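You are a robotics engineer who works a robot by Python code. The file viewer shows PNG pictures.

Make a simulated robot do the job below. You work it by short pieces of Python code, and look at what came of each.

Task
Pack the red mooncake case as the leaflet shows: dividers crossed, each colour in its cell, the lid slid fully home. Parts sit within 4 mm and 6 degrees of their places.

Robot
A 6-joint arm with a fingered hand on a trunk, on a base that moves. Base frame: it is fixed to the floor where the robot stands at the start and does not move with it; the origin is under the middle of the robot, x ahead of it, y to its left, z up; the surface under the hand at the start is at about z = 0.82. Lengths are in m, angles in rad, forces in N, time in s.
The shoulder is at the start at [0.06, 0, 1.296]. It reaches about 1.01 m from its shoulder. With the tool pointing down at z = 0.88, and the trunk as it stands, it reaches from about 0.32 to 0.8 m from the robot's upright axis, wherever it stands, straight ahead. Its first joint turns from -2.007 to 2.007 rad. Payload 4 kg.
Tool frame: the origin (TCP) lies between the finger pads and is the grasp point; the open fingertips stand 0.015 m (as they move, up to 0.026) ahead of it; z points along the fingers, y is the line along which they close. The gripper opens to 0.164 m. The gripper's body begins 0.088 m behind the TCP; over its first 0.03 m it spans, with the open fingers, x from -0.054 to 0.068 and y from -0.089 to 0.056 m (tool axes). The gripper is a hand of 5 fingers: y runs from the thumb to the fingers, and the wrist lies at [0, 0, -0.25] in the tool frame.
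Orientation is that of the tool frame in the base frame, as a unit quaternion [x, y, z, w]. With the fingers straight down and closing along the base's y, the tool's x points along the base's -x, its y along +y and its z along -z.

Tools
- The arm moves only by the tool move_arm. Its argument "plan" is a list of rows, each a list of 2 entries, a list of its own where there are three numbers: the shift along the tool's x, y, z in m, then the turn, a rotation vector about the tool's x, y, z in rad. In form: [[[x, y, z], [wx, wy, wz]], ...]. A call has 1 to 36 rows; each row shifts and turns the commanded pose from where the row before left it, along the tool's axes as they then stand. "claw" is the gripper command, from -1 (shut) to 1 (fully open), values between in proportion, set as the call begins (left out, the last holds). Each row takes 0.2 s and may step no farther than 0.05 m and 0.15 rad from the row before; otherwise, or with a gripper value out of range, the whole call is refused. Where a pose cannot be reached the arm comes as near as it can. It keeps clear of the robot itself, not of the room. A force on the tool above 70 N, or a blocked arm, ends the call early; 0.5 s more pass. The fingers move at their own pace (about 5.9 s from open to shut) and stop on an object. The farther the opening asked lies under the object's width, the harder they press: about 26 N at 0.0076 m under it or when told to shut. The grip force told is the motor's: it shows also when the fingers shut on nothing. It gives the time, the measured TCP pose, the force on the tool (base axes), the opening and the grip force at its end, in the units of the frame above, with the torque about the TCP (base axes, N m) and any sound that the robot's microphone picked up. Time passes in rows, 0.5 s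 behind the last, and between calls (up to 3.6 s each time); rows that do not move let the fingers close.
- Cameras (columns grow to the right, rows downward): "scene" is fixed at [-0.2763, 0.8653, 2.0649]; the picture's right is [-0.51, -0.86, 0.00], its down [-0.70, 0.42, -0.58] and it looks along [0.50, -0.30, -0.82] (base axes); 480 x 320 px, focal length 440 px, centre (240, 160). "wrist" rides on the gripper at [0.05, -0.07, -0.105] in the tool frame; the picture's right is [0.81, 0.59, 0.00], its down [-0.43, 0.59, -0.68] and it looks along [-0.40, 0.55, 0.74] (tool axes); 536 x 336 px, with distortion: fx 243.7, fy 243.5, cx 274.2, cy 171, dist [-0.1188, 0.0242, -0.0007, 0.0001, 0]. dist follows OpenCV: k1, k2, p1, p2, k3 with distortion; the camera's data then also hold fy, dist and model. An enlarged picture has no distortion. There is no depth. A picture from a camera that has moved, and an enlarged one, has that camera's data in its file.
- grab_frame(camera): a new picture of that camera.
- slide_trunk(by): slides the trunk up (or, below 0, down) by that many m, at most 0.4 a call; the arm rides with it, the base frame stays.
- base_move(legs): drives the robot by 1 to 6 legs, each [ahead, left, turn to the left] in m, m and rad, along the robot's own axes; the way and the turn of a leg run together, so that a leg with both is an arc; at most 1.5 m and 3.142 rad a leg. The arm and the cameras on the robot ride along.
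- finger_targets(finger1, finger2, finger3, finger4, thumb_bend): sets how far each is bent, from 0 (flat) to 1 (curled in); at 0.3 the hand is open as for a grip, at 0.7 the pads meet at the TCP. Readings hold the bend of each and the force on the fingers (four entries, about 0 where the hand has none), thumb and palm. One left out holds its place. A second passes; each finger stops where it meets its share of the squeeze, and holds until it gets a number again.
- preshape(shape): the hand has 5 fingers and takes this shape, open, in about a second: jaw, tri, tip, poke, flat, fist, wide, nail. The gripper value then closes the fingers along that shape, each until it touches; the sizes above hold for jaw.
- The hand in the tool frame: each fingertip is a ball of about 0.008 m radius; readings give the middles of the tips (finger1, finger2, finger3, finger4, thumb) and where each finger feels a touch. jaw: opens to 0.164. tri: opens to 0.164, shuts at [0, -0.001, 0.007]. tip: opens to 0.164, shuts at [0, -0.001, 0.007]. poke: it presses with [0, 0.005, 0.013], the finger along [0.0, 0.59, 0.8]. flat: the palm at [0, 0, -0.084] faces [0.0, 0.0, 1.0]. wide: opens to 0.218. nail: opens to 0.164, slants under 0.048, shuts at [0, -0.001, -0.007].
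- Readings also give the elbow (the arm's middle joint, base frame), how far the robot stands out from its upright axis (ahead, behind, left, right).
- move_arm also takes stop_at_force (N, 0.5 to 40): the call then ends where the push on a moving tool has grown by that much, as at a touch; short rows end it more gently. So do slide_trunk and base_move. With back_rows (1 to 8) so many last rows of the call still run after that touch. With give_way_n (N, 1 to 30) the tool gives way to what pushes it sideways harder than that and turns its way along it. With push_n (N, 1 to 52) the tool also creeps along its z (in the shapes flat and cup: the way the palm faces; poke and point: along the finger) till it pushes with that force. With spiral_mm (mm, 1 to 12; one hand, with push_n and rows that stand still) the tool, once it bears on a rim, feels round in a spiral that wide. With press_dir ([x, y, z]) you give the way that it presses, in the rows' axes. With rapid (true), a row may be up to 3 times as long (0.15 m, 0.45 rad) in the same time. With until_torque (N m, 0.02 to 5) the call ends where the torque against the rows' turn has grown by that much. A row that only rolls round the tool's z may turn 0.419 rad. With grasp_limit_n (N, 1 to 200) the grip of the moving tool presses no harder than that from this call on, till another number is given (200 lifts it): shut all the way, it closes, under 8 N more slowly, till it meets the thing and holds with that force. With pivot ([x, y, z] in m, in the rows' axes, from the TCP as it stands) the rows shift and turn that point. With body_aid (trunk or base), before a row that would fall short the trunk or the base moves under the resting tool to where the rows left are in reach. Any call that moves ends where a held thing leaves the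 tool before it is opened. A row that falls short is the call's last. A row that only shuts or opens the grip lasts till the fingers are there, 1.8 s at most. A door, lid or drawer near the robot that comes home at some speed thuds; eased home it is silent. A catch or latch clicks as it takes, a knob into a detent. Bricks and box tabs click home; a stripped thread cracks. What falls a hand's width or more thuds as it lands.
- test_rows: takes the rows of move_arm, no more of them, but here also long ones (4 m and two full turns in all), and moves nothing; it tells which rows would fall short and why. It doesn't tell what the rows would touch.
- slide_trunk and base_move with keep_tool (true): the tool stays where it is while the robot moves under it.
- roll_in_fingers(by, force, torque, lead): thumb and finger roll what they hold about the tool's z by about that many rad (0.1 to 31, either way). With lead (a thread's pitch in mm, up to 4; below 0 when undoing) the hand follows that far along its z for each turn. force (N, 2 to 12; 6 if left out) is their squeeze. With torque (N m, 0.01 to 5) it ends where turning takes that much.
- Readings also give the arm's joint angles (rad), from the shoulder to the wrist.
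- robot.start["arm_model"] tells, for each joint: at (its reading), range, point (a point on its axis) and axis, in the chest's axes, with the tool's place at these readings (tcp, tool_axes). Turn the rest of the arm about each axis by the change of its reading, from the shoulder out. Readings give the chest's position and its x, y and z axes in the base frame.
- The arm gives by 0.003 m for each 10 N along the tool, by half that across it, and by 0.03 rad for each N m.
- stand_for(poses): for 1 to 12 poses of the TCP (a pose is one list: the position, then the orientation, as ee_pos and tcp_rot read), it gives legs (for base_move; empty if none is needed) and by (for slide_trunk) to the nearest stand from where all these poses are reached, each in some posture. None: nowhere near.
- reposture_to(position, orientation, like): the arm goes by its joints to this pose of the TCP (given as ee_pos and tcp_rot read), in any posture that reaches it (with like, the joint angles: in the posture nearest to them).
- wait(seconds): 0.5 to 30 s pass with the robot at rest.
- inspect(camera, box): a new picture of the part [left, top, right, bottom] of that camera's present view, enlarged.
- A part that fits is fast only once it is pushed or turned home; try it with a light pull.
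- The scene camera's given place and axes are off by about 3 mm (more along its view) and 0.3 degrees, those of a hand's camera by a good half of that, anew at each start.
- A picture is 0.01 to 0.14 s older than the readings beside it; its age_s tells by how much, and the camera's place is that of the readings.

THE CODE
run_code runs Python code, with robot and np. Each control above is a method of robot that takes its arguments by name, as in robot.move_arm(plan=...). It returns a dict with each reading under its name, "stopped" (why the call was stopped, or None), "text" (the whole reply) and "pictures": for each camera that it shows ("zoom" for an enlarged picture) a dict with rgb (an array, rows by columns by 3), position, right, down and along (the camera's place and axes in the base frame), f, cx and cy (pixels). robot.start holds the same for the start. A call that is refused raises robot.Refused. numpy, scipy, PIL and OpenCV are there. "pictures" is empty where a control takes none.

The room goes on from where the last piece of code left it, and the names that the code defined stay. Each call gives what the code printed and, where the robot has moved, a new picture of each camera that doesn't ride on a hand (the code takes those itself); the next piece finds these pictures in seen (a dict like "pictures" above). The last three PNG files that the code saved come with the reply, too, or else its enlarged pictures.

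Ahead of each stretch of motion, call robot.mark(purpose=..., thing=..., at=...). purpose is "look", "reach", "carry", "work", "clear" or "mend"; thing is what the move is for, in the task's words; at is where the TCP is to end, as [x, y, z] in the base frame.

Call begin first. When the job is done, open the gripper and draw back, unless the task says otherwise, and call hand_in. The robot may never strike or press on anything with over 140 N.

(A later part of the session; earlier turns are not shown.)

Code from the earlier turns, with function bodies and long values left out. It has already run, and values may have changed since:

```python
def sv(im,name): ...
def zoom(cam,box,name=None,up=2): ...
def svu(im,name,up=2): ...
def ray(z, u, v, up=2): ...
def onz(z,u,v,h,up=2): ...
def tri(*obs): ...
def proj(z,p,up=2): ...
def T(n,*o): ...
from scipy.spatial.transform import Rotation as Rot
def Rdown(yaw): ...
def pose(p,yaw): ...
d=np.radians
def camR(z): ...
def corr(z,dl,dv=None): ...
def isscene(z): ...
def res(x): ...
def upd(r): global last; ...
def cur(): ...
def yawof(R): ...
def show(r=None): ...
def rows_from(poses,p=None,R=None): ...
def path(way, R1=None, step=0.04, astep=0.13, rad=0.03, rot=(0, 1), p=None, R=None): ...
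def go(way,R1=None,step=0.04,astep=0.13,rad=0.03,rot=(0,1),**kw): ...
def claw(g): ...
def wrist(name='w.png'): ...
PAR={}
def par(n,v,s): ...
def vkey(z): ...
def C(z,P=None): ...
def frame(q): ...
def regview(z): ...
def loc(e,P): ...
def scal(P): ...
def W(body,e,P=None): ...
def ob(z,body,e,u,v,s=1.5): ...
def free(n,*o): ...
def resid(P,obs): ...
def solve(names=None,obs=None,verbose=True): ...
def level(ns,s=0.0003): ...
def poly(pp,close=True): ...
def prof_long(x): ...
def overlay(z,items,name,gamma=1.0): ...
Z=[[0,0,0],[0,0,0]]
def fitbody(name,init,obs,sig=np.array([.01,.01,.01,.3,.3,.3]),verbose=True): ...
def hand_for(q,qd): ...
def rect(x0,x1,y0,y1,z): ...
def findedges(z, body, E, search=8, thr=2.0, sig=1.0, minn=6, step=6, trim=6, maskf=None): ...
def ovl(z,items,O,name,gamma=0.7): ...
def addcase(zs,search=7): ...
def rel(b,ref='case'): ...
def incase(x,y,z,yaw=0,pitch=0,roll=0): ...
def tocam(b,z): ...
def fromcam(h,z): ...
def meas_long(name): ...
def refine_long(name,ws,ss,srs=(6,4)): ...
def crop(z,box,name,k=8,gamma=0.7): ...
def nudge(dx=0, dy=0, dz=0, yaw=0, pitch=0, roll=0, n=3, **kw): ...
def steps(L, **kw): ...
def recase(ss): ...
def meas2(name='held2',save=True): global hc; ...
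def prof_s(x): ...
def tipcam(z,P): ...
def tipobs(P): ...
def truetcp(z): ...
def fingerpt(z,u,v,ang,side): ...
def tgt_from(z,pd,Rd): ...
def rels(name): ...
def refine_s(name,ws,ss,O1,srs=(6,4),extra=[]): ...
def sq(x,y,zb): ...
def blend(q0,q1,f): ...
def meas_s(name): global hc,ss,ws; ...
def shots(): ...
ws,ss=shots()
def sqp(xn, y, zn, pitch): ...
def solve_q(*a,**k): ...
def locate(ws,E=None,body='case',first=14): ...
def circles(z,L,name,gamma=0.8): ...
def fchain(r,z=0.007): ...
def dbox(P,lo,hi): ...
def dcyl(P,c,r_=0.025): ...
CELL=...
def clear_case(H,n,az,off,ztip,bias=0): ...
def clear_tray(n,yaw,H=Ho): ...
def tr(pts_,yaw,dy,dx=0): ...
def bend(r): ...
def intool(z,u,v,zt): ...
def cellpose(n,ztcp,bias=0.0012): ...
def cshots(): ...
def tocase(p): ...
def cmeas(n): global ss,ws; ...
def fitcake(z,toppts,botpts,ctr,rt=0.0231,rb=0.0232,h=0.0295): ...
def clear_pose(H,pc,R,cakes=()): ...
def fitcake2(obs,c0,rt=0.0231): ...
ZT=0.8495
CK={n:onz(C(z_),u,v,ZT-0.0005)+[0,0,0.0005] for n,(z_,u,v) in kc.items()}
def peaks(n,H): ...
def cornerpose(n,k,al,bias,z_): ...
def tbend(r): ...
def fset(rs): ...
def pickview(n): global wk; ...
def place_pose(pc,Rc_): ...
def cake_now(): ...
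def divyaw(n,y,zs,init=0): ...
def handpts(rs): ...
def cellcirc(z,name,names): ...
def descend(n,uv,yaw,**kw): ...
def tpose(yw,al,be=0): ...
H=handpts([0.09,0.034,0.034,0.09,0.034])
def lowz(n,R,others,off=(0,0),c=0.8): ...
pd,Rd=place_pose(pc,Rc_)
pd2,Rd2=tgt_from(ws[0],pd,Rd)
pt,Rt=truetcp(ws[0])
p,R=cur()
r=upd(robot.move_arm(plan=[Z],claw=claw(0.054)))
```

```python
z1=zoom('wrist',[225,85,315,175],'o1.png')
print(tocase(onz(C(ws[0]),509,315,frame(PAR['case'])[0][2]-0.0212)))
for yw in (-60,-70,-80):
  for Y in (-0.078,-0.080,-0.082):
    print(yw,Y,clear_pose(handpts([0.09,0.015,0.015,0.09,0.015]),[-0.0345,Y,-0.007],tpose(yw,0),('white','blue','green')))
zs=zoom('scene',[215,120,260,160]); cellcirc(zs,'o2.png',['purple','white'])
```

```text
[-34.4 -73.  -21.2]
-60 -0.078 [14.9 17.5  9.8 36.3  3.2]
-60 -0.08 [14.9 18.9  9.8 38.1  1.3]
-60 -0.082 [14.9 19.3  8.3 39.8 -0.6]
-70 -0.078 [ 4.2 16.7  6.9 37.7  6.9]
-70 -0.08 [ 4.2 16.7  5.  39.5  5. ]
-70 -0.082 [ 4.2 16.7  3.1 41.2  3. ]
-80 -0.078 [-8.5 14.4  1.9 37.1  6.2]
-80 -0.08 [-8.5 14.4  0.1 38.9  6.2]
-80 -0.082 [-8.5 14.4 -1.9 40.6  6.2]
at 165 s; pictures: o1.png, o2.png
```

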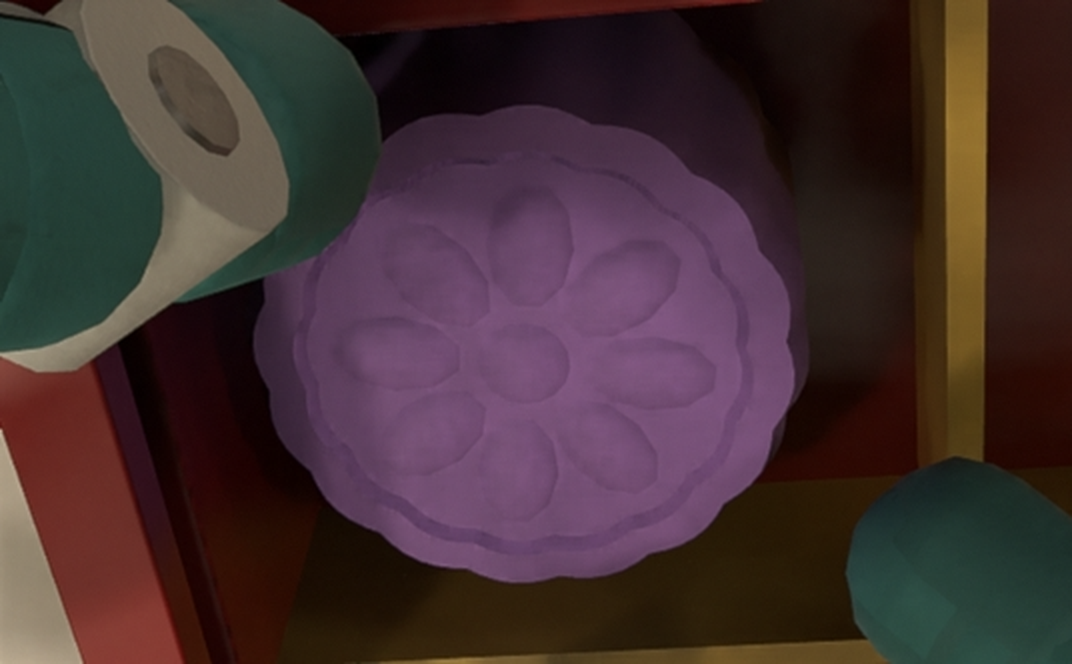

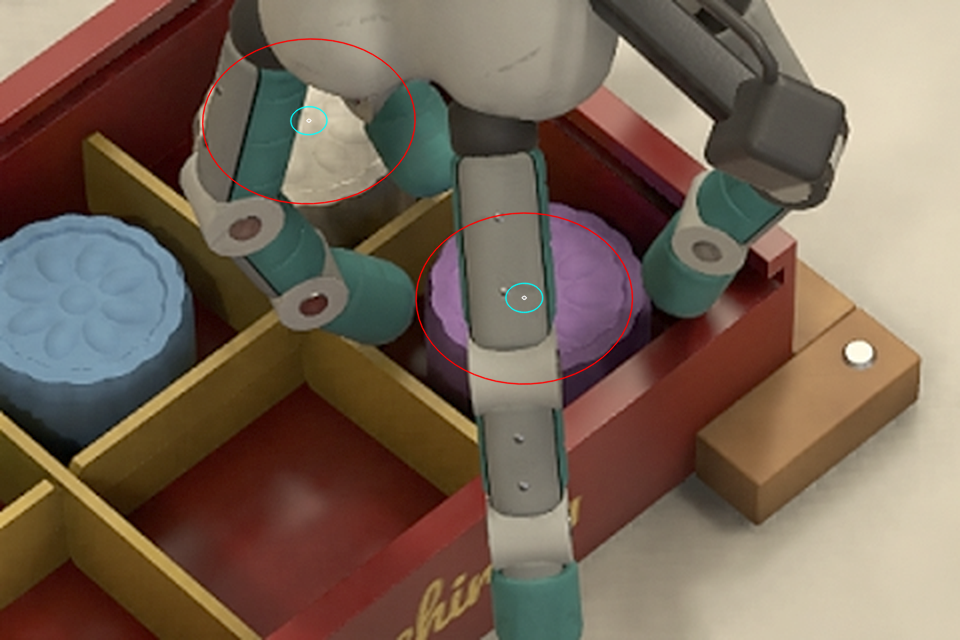

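```python
pd,Rd=place_pose([-0.0342,-0.0785,-0.0025],tpose(-65,0)); pd2,Rd2=tgt_from(ws[0],pd,Rd)
robot.mark(purpose='mend',thing='purple mooncake',at=list(map(float,place_pose([-0.0345,-0.073,-0.006],np.eye(3))[0])))
p,R=cur(); w=Rot.from_matrix(R.T@Rd2).as_rotvec()
poses=[(p+(pd2-p)*u,R@Rot.from_rotvec(w*u).as_matrix()) for u in (0,0.03,0.12,0.3,0.55,0.78,0.93,1)]
r=upd(robot.move_arm(plan=rows_from(poses),claw=claw(0.014),stop_at_force=4)); show(); print(r['fingertips'])
cmeas('purple'); cellcirc(ws[0],'o2.png',['purple'])
```

```text
t 167.5 stop None p [0.5338 0.379  0.8748] yaw -51.80 z [ 0.0017  0.0036 -1.    ] F [0.4, -0.3, 0.0] T [0.06, 0.0, -0.02] gap 0.0137 ff 0.0 [0.0, 0.0, 0.0, 0.1, 0.0, 0.0]
[[0.11, -0.035, -0.0076], [0.0094, 0.0124, 0.0069], [-0.0092, 0.0117, 0.0072], [-0.1102, -0.0362, -0.0081], [-0.0002, -0.0148, 0.0057]]
chi2 8.642449935518641 583
chi2 7.732227375158237 590
case in case0 mm [-0.53 -0.97  0.  ] deg [-0.01  0.   -0.  ]
chi2 189.3982630176415 952
view [ 0.001   0.0008 -0.0008  0.0022 -0.0003  0.0012] 23
tcp in case [-33.3 -78.2  -1.6] read [-33.2 -78.9   0. ] cell (-0.0346, -0.069) yaw 25.40675804666094 [ 0.0013  0.0055 -1.    ]
at 168 s; pictures: scene, o1.png, o3.png, o2.png
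```

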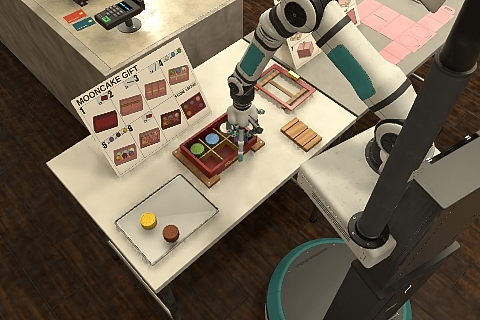

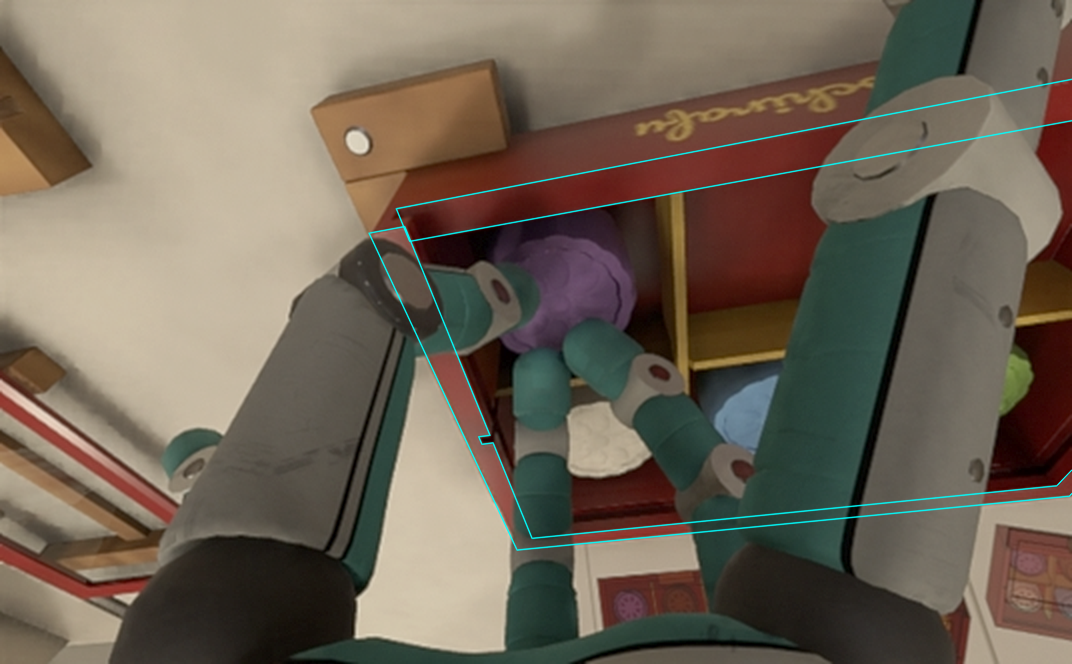

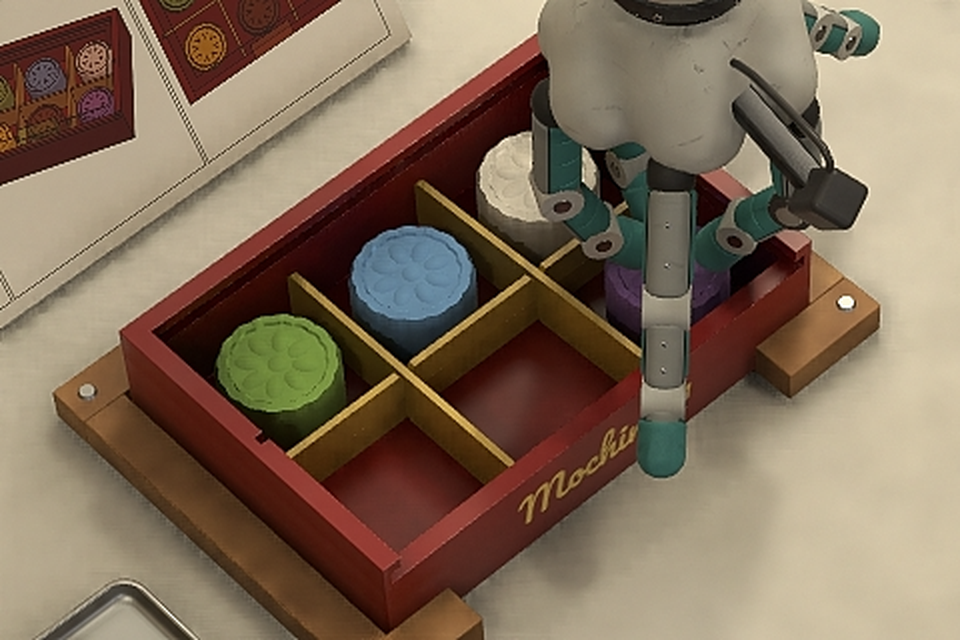

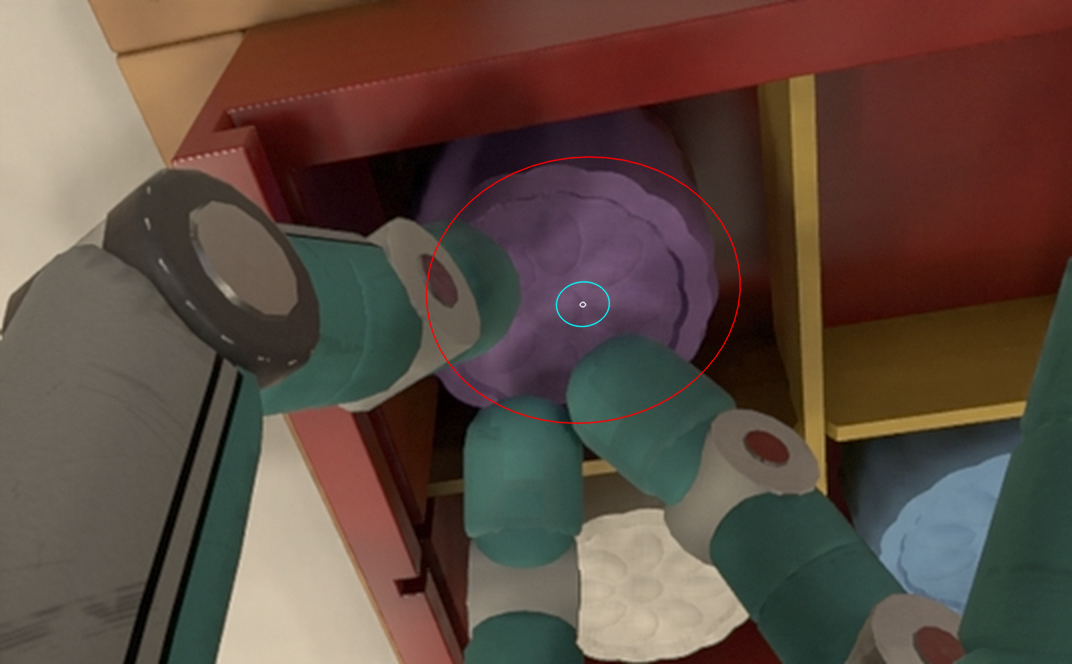

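```python
r=steps([(0,0,0)]*4+[(-0.1*k,0.9*k,0) for k in range(1,6)],push_n=6)
cmeas('purple'); cellcirc(ws[0],'o2.png',['purple'])
```

```text
t 169.8 stop None p [0.5334 0.3832 0.869 ] yaw -51.59 z [ 0.0035  0.0027 -1.    ] F [-0.7, -1.3, 4.9] T [-0.04, 0.0, -0.02] gap 0.0135 ff 0.0 [0.1, 0.9, 2.1, 0.0, 2.6, 0.0]
    touch: [-, [0.0077, 0.0095, 0.016], [-0.0075, 0.0112, 0.0157], -, [0.0, -0.0168, 0.0162]]
chi2 13.335889826002923 569
chi2 9.013802726172422 581
case in case0 mm [-0.53 -0.97  0.  ] deg [-0.01  0.   -0.  ]
chi2 45.102014784423794 937
view [ 0.0004  0.0002 -0.0001 -0.0006 -0.0008 -0.0007] 21
tcp in case [-33.1 -74.   -6.4] read [-32.7 -74.7  -5.8] cell (-0.0346, -0.069) yaw 25.45075221236833 [ 0.0009  0.0031 -1.    ]
at 170 s; pictures: scene, o1.png, o3.png, o2.png
```

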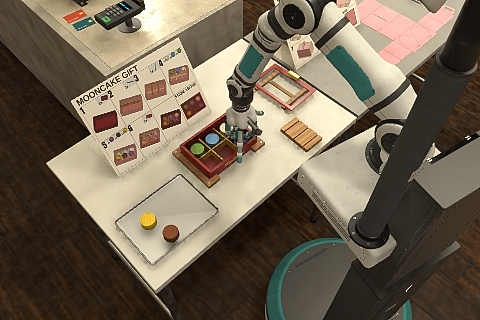

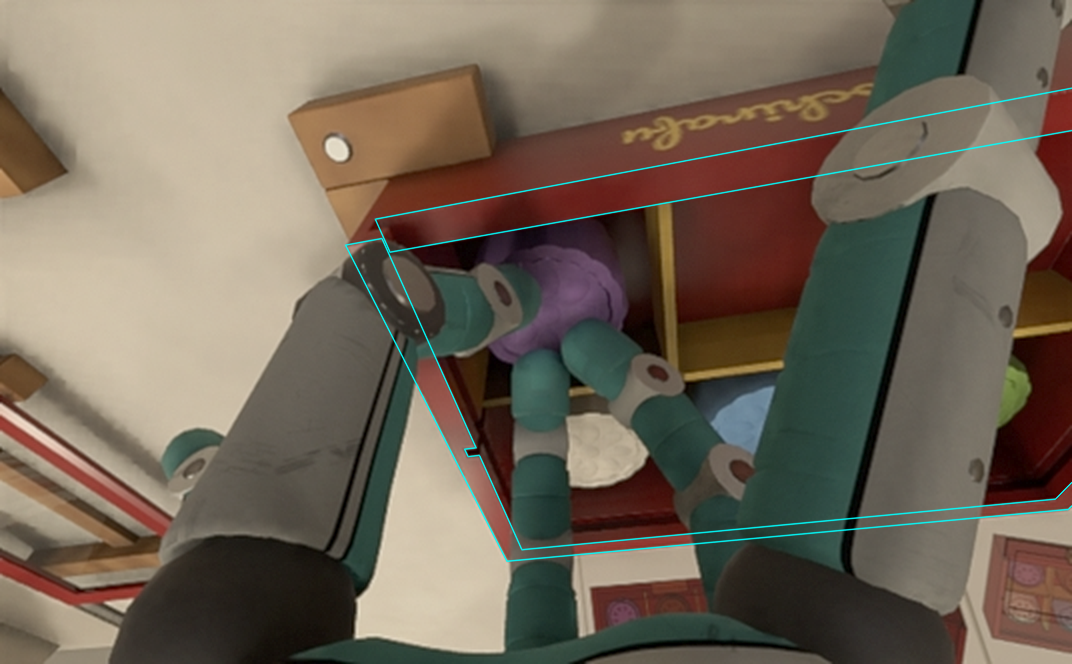

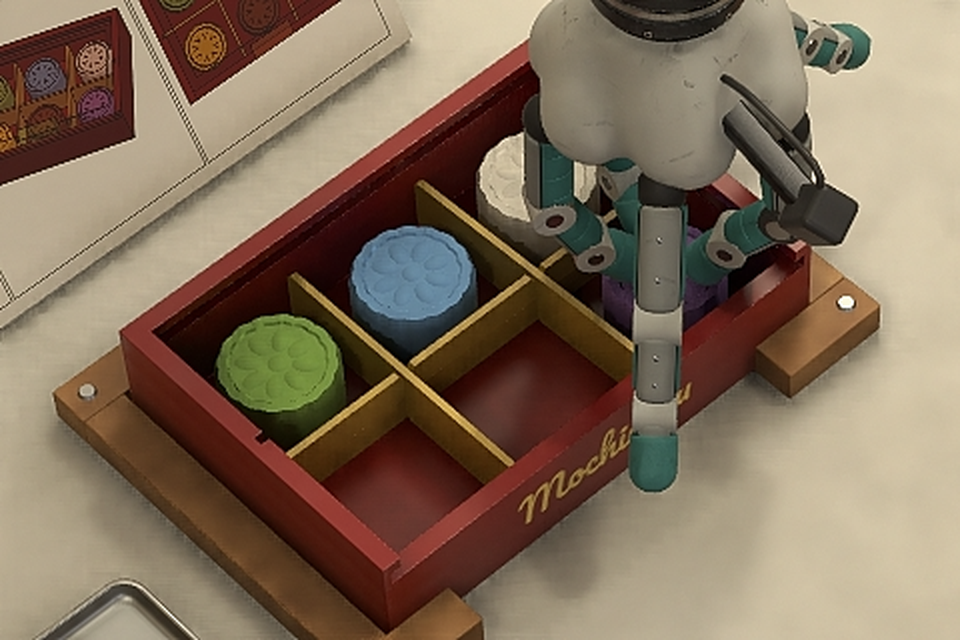

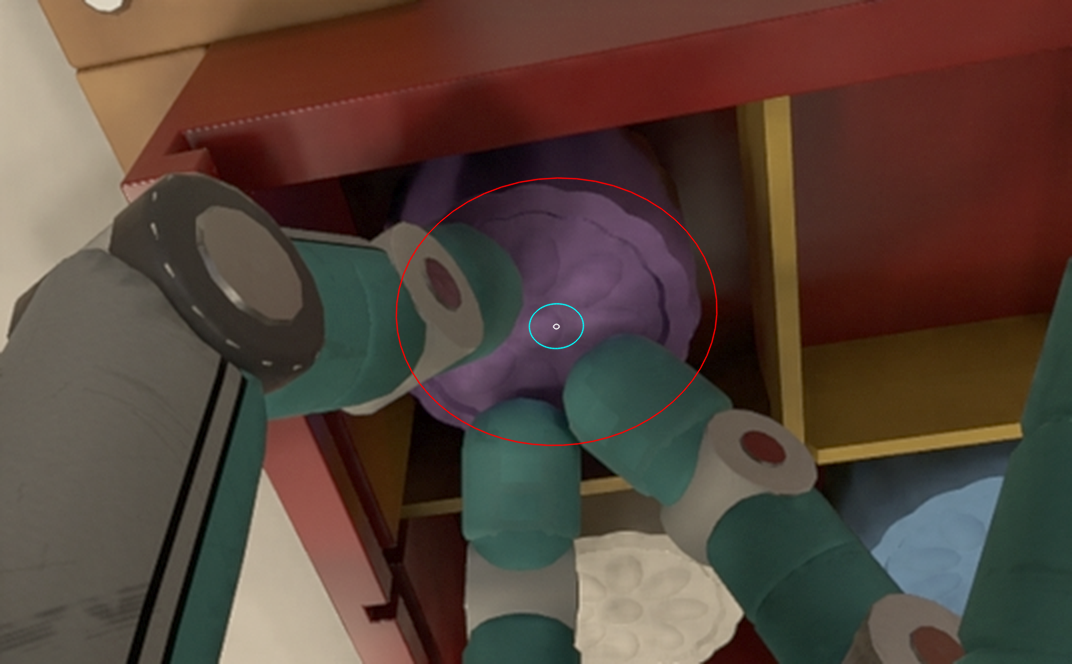

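```python
r=steps([(-0.1*k,0.8*k,0) for k in range(1,5)],push_n=6)
cmeas('purple'); cellcirc(ws[0],'o2.png',['purple'])
```

```text
t 171.0 stop None p [0.5321 0.3854 0.8698] yaw -51.70 z [ 0.0017  0.0036 -1.    ] F [1.1, -0.3, 6.3] T [-0.02, 0.04, 0.01] gap 0.0141 ff 0.0 [0.0, 0.5, 0.1, 0.0, 4.9, 0.0]
    touch: [-, [0.0076, 0.0115, 0.0163], -, -, [-0.0001, -0.0165, 0.016]]
chi2 40.93826107692984 565
chi2 15.146843862687088 570
case in case0 mm [-0.53 -0.91  0.  ] deg [-0.01  0.   -0.  ]
chi2 70.26802395027337 934
view [0.0013 0.     0.0005 0.001  0.0014 0.0005] 20
tcp in case [-33.2 -70.8  -6.5] read [-33.5 -72.4  -5. ] cell (-0.0346, -0.069) yaw 25.431843576139542 [ 0.0018  0.003  -1.    ]
at 171 s; pictures: scene, o1.png, o3.png, o2.png
```

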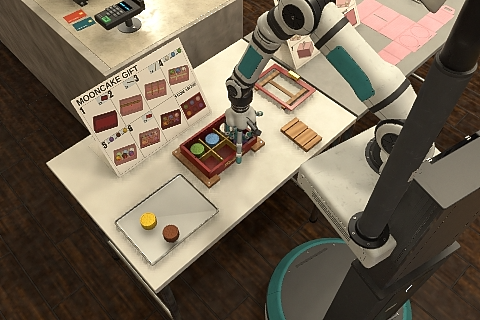

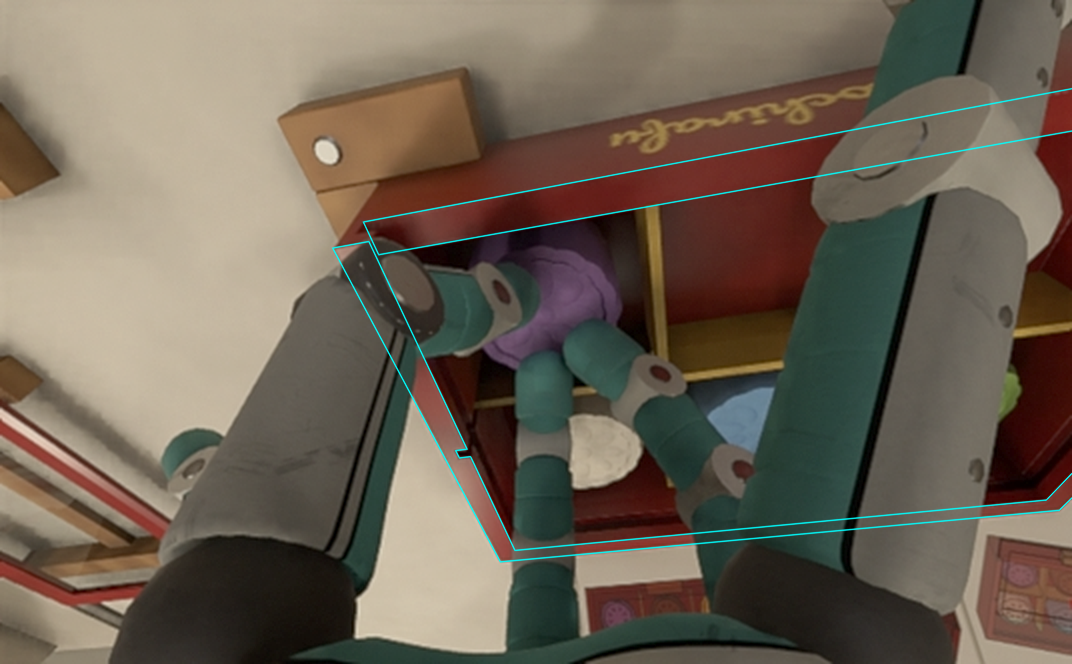

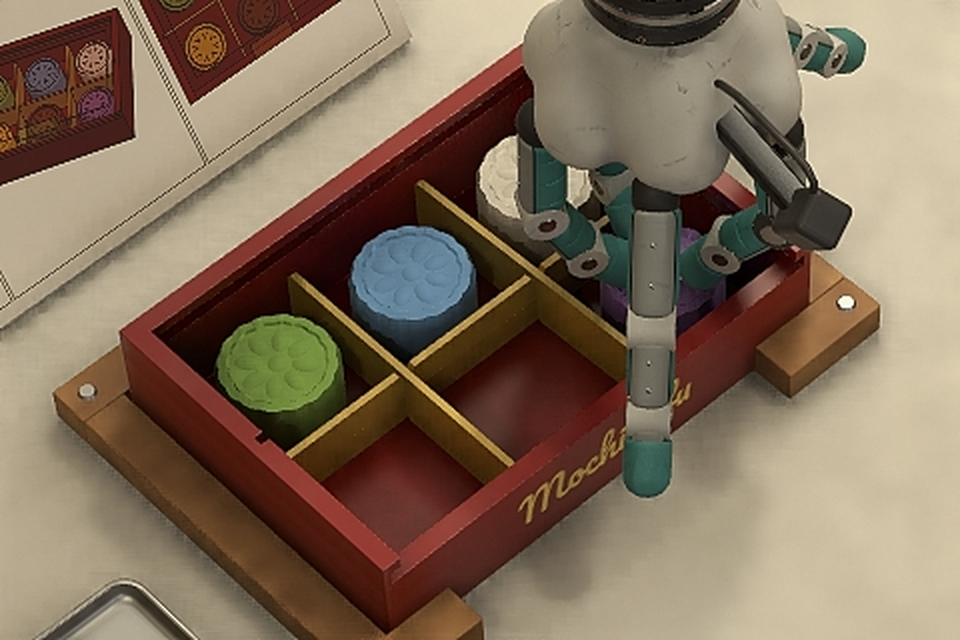

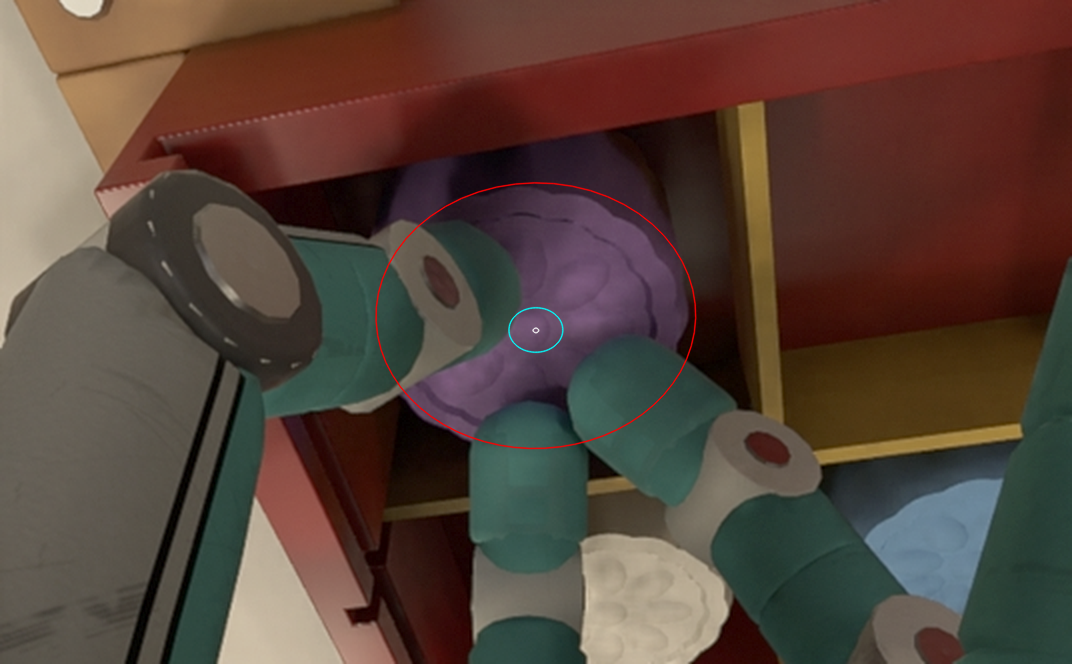

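```python
H9=handpts([0.09,0.037,0.037,0.09,0.037])
print([(y,round(1000*clear_tray('brown',y,H9),1)) for y in range(-50,21,10)])
p,R=cur()
robot.mark(purpose='clear',thing='purple mooncake',at=[float(p[0]),float(p[1]),0.90])
r=go([[p[0],p[1],0.897]],R,step=0.012)
if r['stopped'] is None:
    zz=zoom('wrist',[170,20,380,200],'o3.png')
    g=CK['brown'].copy(); g[2]=0.880
    robot.mark(purpose='reach',thing='brown mooncake',at=[float(g[0]),float(g[1]),ZT+0.0012])
    r=go([[p[0]-0.005,p[1]+0.01,0.93],[g[0],g[1],0.925],g],Rdown(d(-10)),step=0.032,claw=claw(0.058),rot=(0.1,0.95))
    pickview('brown')
```

```text
[(-50, np.float64(13.5)), (-40, np.float64(8.1)), (-30, np.float64(5.1)), (-20, np.float64(5.0)), (-10, np.float64(7.7)), (0, np.float64(13.0)), (10, np.float64(20.2)), (20, np.float64(7.4))]
4 rows t 172.1 stop None p [0.5316 0.3866 0.8942] yaw -51.70 z [ 0.0017  0.0036 -1.    ] F [-1.1, 0.7, 0.8] T [0.0, 0.02, -0.05] gap 0.0148 ff 0.1 [0.0, 0.0, 0.0, 0.1, 0.0, 0.1]
18 rows t 176.2 stop None p [0.3364 0.7514 0.8789] yaw -10.44 z [ 0.  0. -1.] F [-0.9, -0.1, -0.3] T [0.04, -0.03, 0.01] gap 0.0586 ff 0.0 [0.1, 0.1, 0.0, 0.1, 0.0, 0.0]
at 176 s; pictures: scene, o3.png, o1.png
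```

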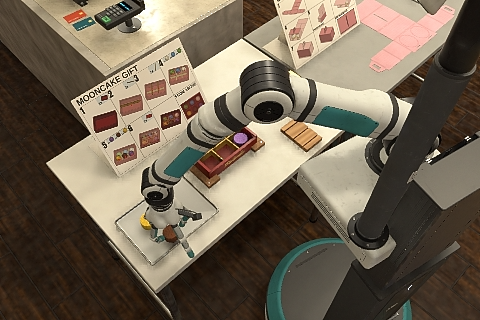

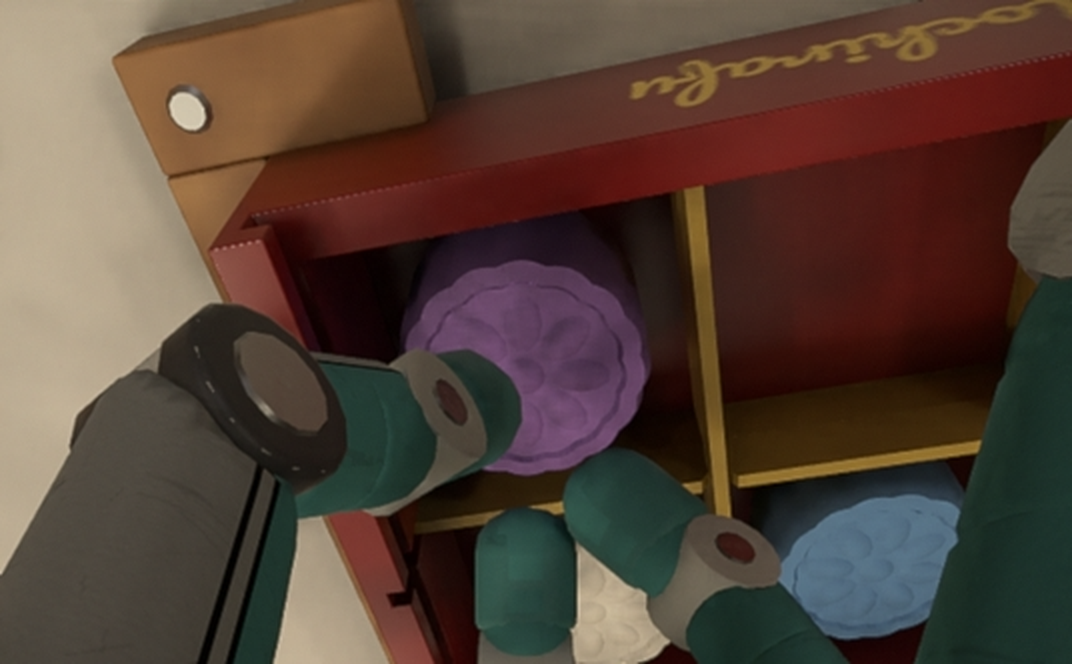

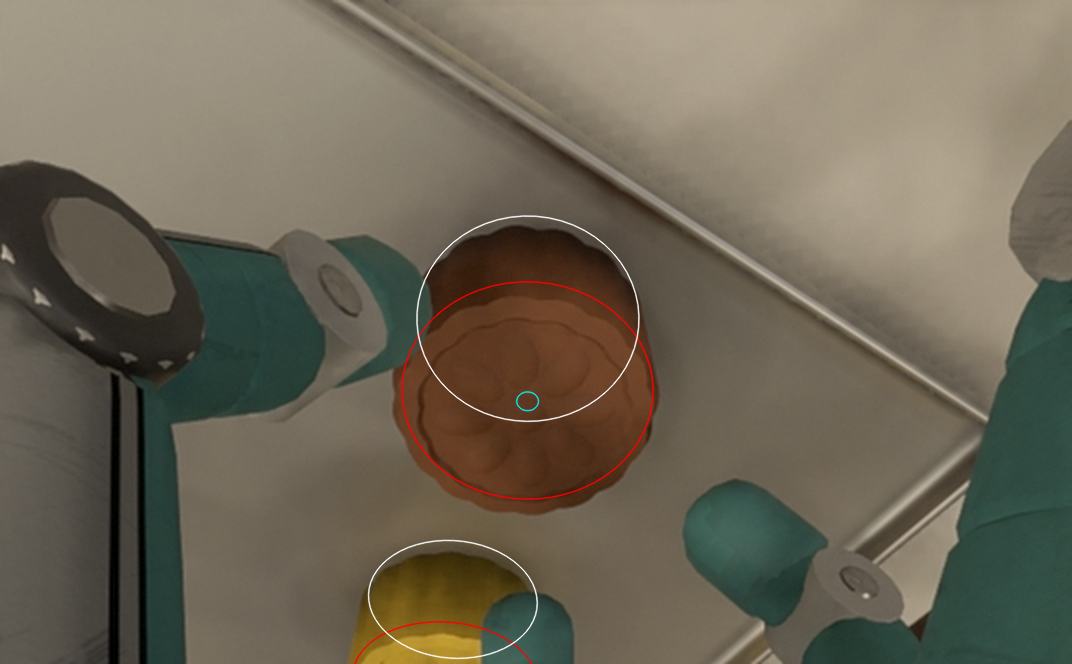

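```python
r=descend('brown',(525,417),-6)
zz=zoom('wrist',[180,60,370,220],'o1.png')
```

```text
cake [0.0028 0.0021 0.0015]
4 rows t 177.3 stop None p [0.3401 0.753  0.8519] yaw -5.62 z [ 0.002  -0.0001 -1.    ] F [0.0, -0.9, 0.1] T [-0.02, 0.02, 0.01] gap 0.0586 ff 0.1 [0.0, 0.1, 0.0, 0.0, 0.0, 0.0]
at 177 s; pictures: scene, o1.png
```

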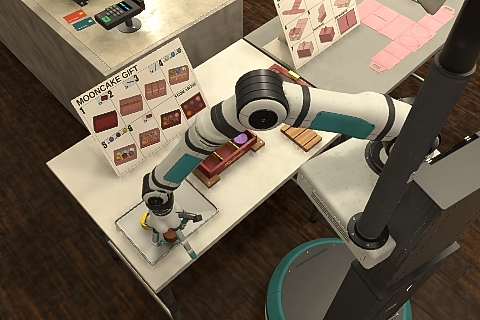

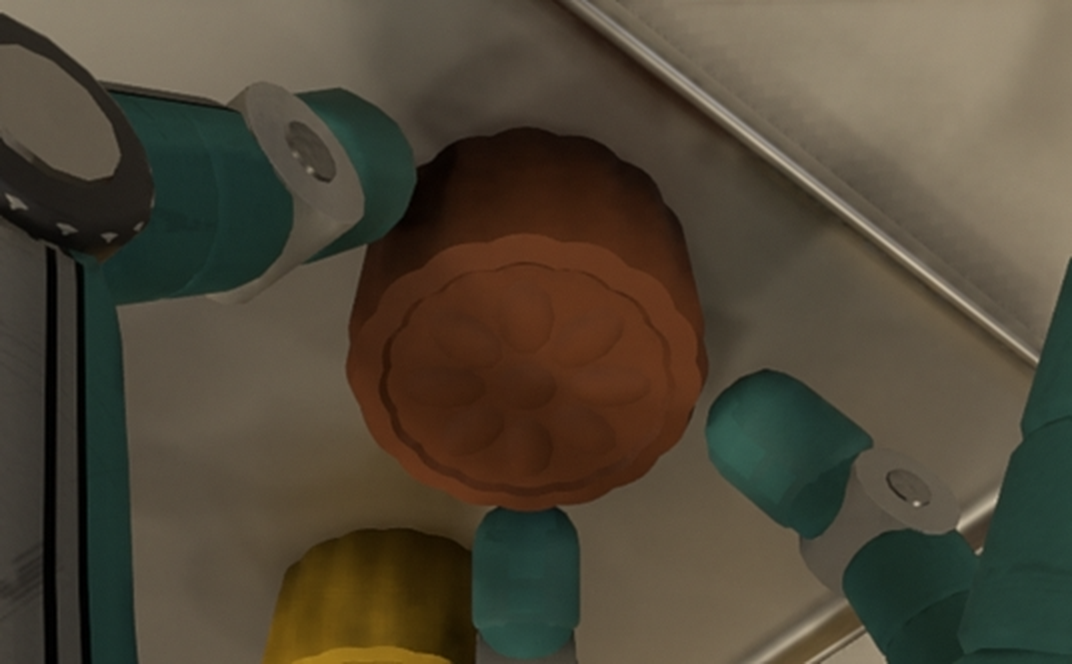

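```python
r=upd(robot.move_arm(plan=[[[0.0012,-0.001,0],[0,0,0]],Z,Z],claw=claw(0.036),grasp_limit_n=8)); show(); print(r['fingertips'],r['bend'])
zz=zoom('wrist',[180,60,370,220],'o1.png')
oth=('white','blue','green','purple')
for yw in range(-16,9,4):
    print(yw,clear_pose(handpts([0.09,0.0345,0.0345,0.09,0.0345]),[-0.0346,0,-0.004],tpose(yw,0),oth),clear_pose(handpts([0.09,0.029,0.029,0.09,0.029]),[-0.0346,0,-0.004],tpose(yw,0),oth))
```

```text
t 178.4 stop None p [0.3385 0.7521 0.8508] yaw -5.62 z [ 0.  0. -1.] F [0.3, 0.2, -1.3] T [0.01, -0.01, 0.01] gap 0.0479 ff 7.6 [0.0, 3.4, 3.5, 0.0, 5.6, 0.1]
    touch: [-, [0.0137, 0.0192, 0.0054], [-0.0132, 0.0194, 0.0061], -, [-0.0004, -0.0246, 0.0053]]
[[0.1046, -0.0342, -0.004], [0.0179, 0.0251, 0.0058], [-0.0185, 0.0254, 0.0062], [-0.1039, -0.0349, -0.0027], [0.0001, -0.0298, 0.0063]] [0.13, 0.59, 0.59, 0.13, 0.58]
-16 [36.7  2.5  3.9  0.2  1.8] [36.7  3.9  6.5  0.2  2.9]
-12 [36.3  2.6  4.7  0.2  1.8] [36.3  4.2  7.4  0.2  2.7]
-8 [35.5  2.8  5.2  2.5  1.8] [35.5  4.7  7.8  2.5  2.6]
-4 [34.4  3.1  4.3  2.5  1.8] [34.4  5.3  6.8  2.5  2.5]
0 [32.9  3.1  3.6  2.8  1.8] [32.9  5.8  6.   2.8  2.5]
4 [31.   1.3  3.1  0.8  1.8] [31.   4.1  5.3  0.8  2.5]
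8 [28.7 -0.4  2.8  0.2  1.8] [28.7  2.6  4.7  0.2  2.6]
at 178 s; pictures: scene, o1.png
```

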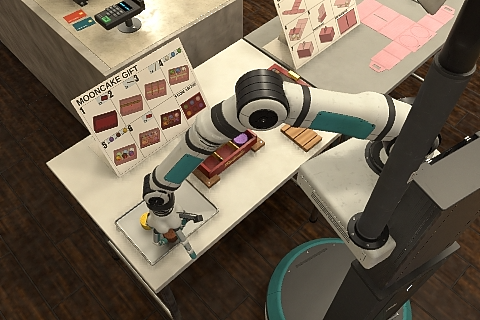

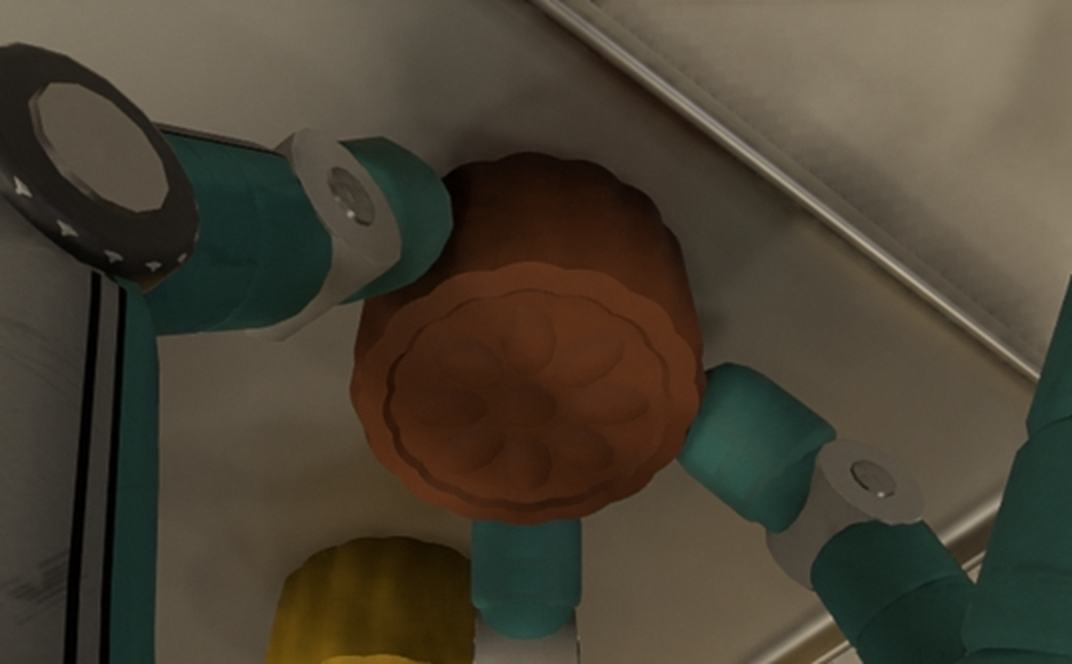

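```python
Rc_=tpose(-4,0); pc=np.r_[np.array(CELL['brown'])+[0,-0.0006],-0.003]; pd,Rd=place_pose(pc,Rc_); print(pc,pd,yawof(Rd))
robot.mark(purpose='carry',thing='brown mooncake',at=list(map(float,pd)))
p,R=cur()
r=go([[p[0],p[1],0.935],[pd[0],pd[1],0.94],pd+[0,0,0.030]],Rd,step=0.03,rot=(0.12,0.9))
print(r['fingertips'])
cmeas('brown')
```

```text
[-0.0346 -0.0006 -0.003 ] [0.515  0.4551 0.8718] 8.909928939613597
18 rows t 182.5 stop None p [0.5139 0.4538 0.9058] yaw 8.60 z [ 0.0003 -0.004  -1.    ] F [0.8, 0.8, -0.6] T [0.0, -0.02, 0.02] gap 0.0464 ff 8.2 [0.0, 3.4, 3.2, 0.0, 5.1, 0.0]
    touch: [-, [0.0143, 0.0194, 0.0069], [-0.0147, 0.0185, 0.0049], -, [-0.0001, -0.0243, 0.0061]]
[[0.0891, -0.0291, 0.0053], [0.0185, 0.0238, 0.0061], [-0.0173, 0.0243, 0.0061], [-0.0957, -0.0322, 0.0026], [0.0001, -0.0298, 0.0063]]
chi2 6.048326234903256 577
chi2 5.929112366998555 582
case in case0 mm [-0.53 -0.98  0.  ] deg [-0.01  0.   -0.  ]
chi2 268.1445503888126 1059
view [-0.0006  0.      0.0015 -0.002   0.0043  0.0011] 25
tcp in case [-37.3  -0.4  29.4] read [-35.9  -1.5  31. ] cell (-0.0346, 0) yaw 85.73376228126916 [-0.001  -0.0057 -1.    ]
at 182 s; pictures: scene, o1.png, o2.png, o3.png
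```

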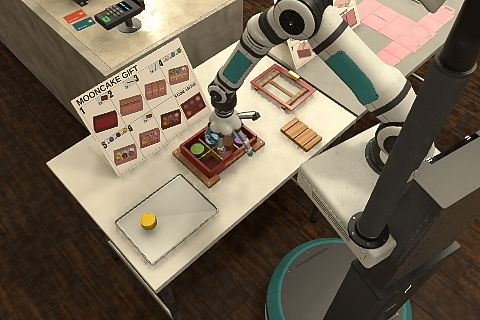

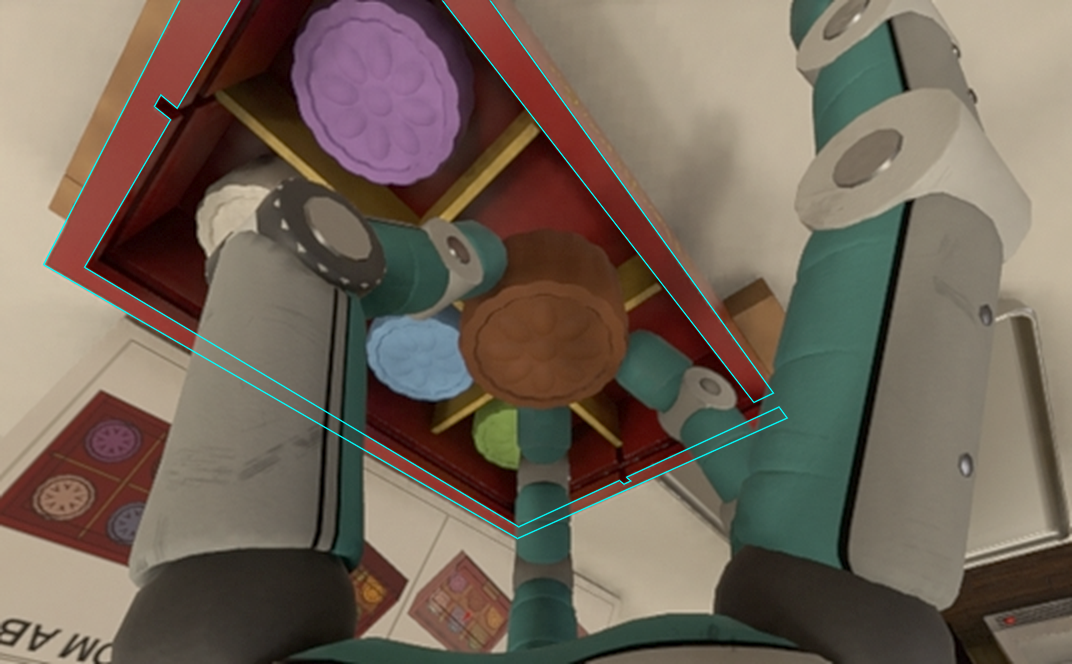

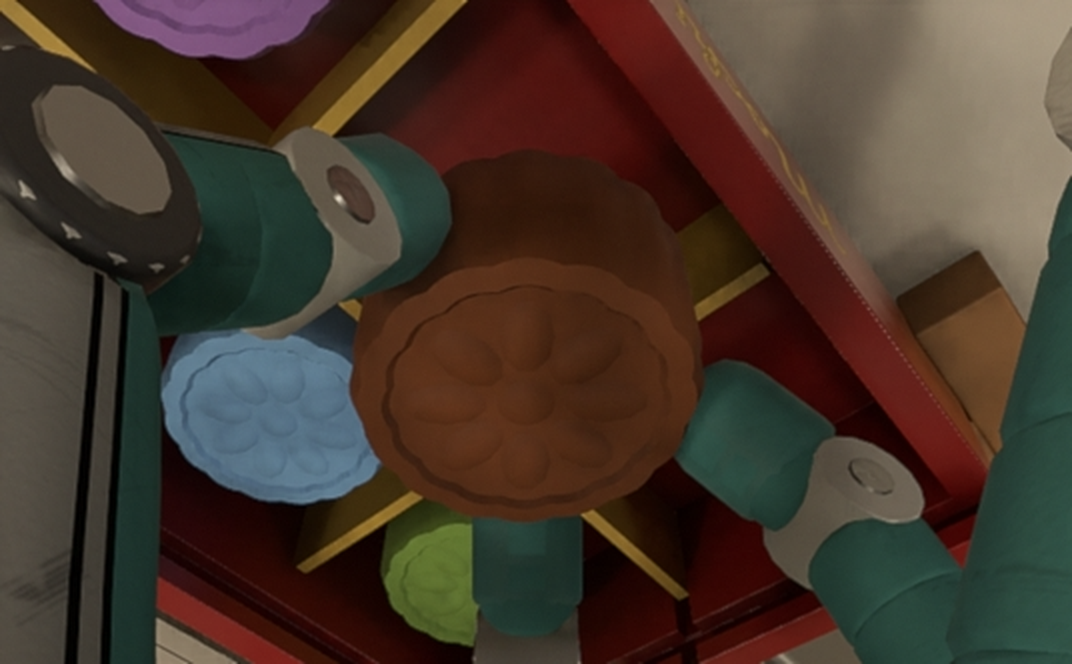

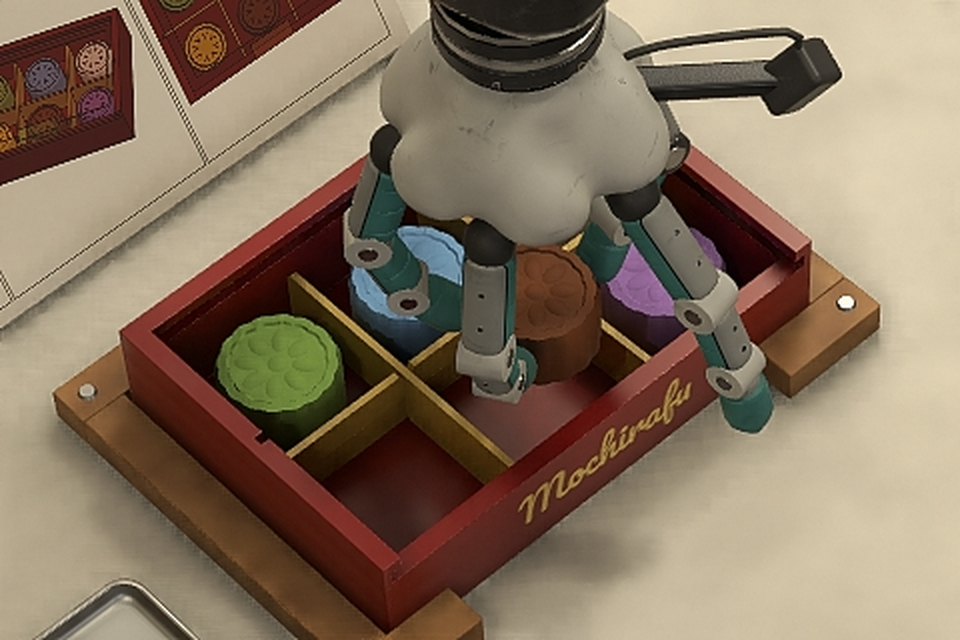

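```python
for yw in (-20,-25,-30):
  for r4 in (0.09,0.096,0.105,0.118):
    print(yw,r4,clear_pose(handpts([r4,0.0345,0.0345,r4,0.0345]),[-0.0346,0,-0.003],tpose(yw,0),oth))
wf=zoom('wrist',[60,0,480,300]); cellcirc(wf,'o1.png',['purple','white','blue','green'])
```

```text
-20 0.09 [37.   3.5  4.3  1.2  2.8]
-20 0.096 [40.9  3.5  4.3  4.5  2.8]
-20 0.105 [48.2  3.5  4.3  9.5  2.8]
-20 0.118 [58.2  3.5  4.3  3.4  2.8]
-25 0.09 [36.5  3.5  3.8  1.2  2.9]
-25 0.096 [40.4  3.5  3.8  4.5  2.9]
-25 0.105 [47.7  3.5  3.8  9.5  2.9]
-25 0.118 [57.8  3.5  3.8  9.1  2.9]
-30 0.09 [35.4  3.5  3.6  1.2  3.2]
-30 0.096 [39.4  3.5  3.6  4.5  3.2]
-30 0.105 [46.8  3.5  3.6  9.5  3.2]
-30 0.118 [56.9  3.5  3.6  7.7  3.2]
at 182 s; pictures: o1.png
```

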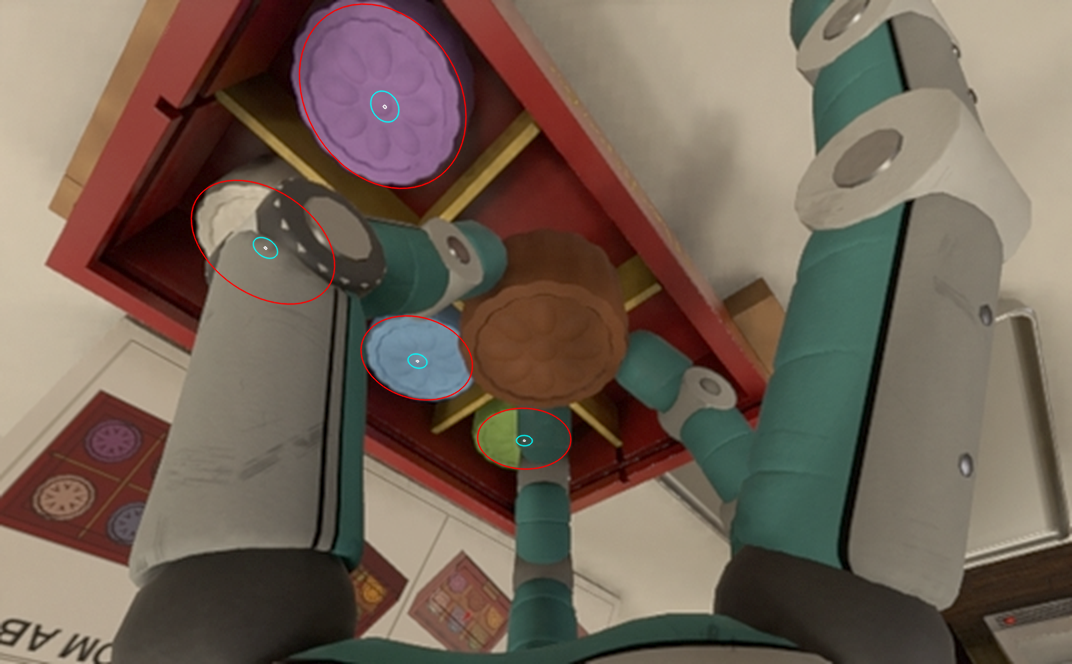

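```python
ct,cn=np.array([0.2,0.7,0.])/1000,np.array([0.0,0.,1.])
pd,Rd=place_pose([-0.0351,-0.0006,-0.0022],tpose(-24,0)); pd2,Rd2=tgt_from(ws[0],pd,Rd)
r=go([pd2],Rd2,step=0.006,stop_at_force=4,rot=(0,0.55))
print(r['fingertips'])
cmeas('brown'); print(cake_now())
```

```text
8 rows t 184.4 stop None p [0.5154 0.4548 0.8711] yaw -11.02 z [ 0.0022  0.0018 -1.    ] F [-0.3, 0.9, -0.4] T [-0.01, 0.02, 0.02] gap 0.0464 ff 8.2 [0.1, 3.4, 3.2, 0.0, 5.3, 0.1]
    touch: [-, [0.014, 0.0205, 0.0063], [-0.0139, 0.0194, 0.0063], -, [-0.0006, -0.0247, 0.0057]]
[[0.0891, -0.0291, 0.0053], [0.0185, 0.0238, 0.0061], [-0.0173, 0.0243, 0.0061], [-0.0957, -0.0322, 0.0026], [0.0001, -0.0298, 0.0063]]
chi2 5.044988586097601 540
chi2 5.113528161146319 553
case in case0 mm [-0.53 -0.98  0.  ] deg [-0.02  0.   -0.  ]
chi2 47.007763028867146 1151
view [-0.0006  0.0013  0.0001  0.0008 -0.0002  0.0007] 22
tcp in case [-35.4  -0.   -4.4] read [-34.2  -0.9  -3.7] cell (-0.0346, 0) yaw 66.1296294998808 [ 0.0018  0.0008 -1.    ]
(array([-35.3,   0.7,  -4.4]), array([-35.2,   0.7, -32.9]))
at 184 s; pictures: scene, o1.png, o2.png, o3.png
```

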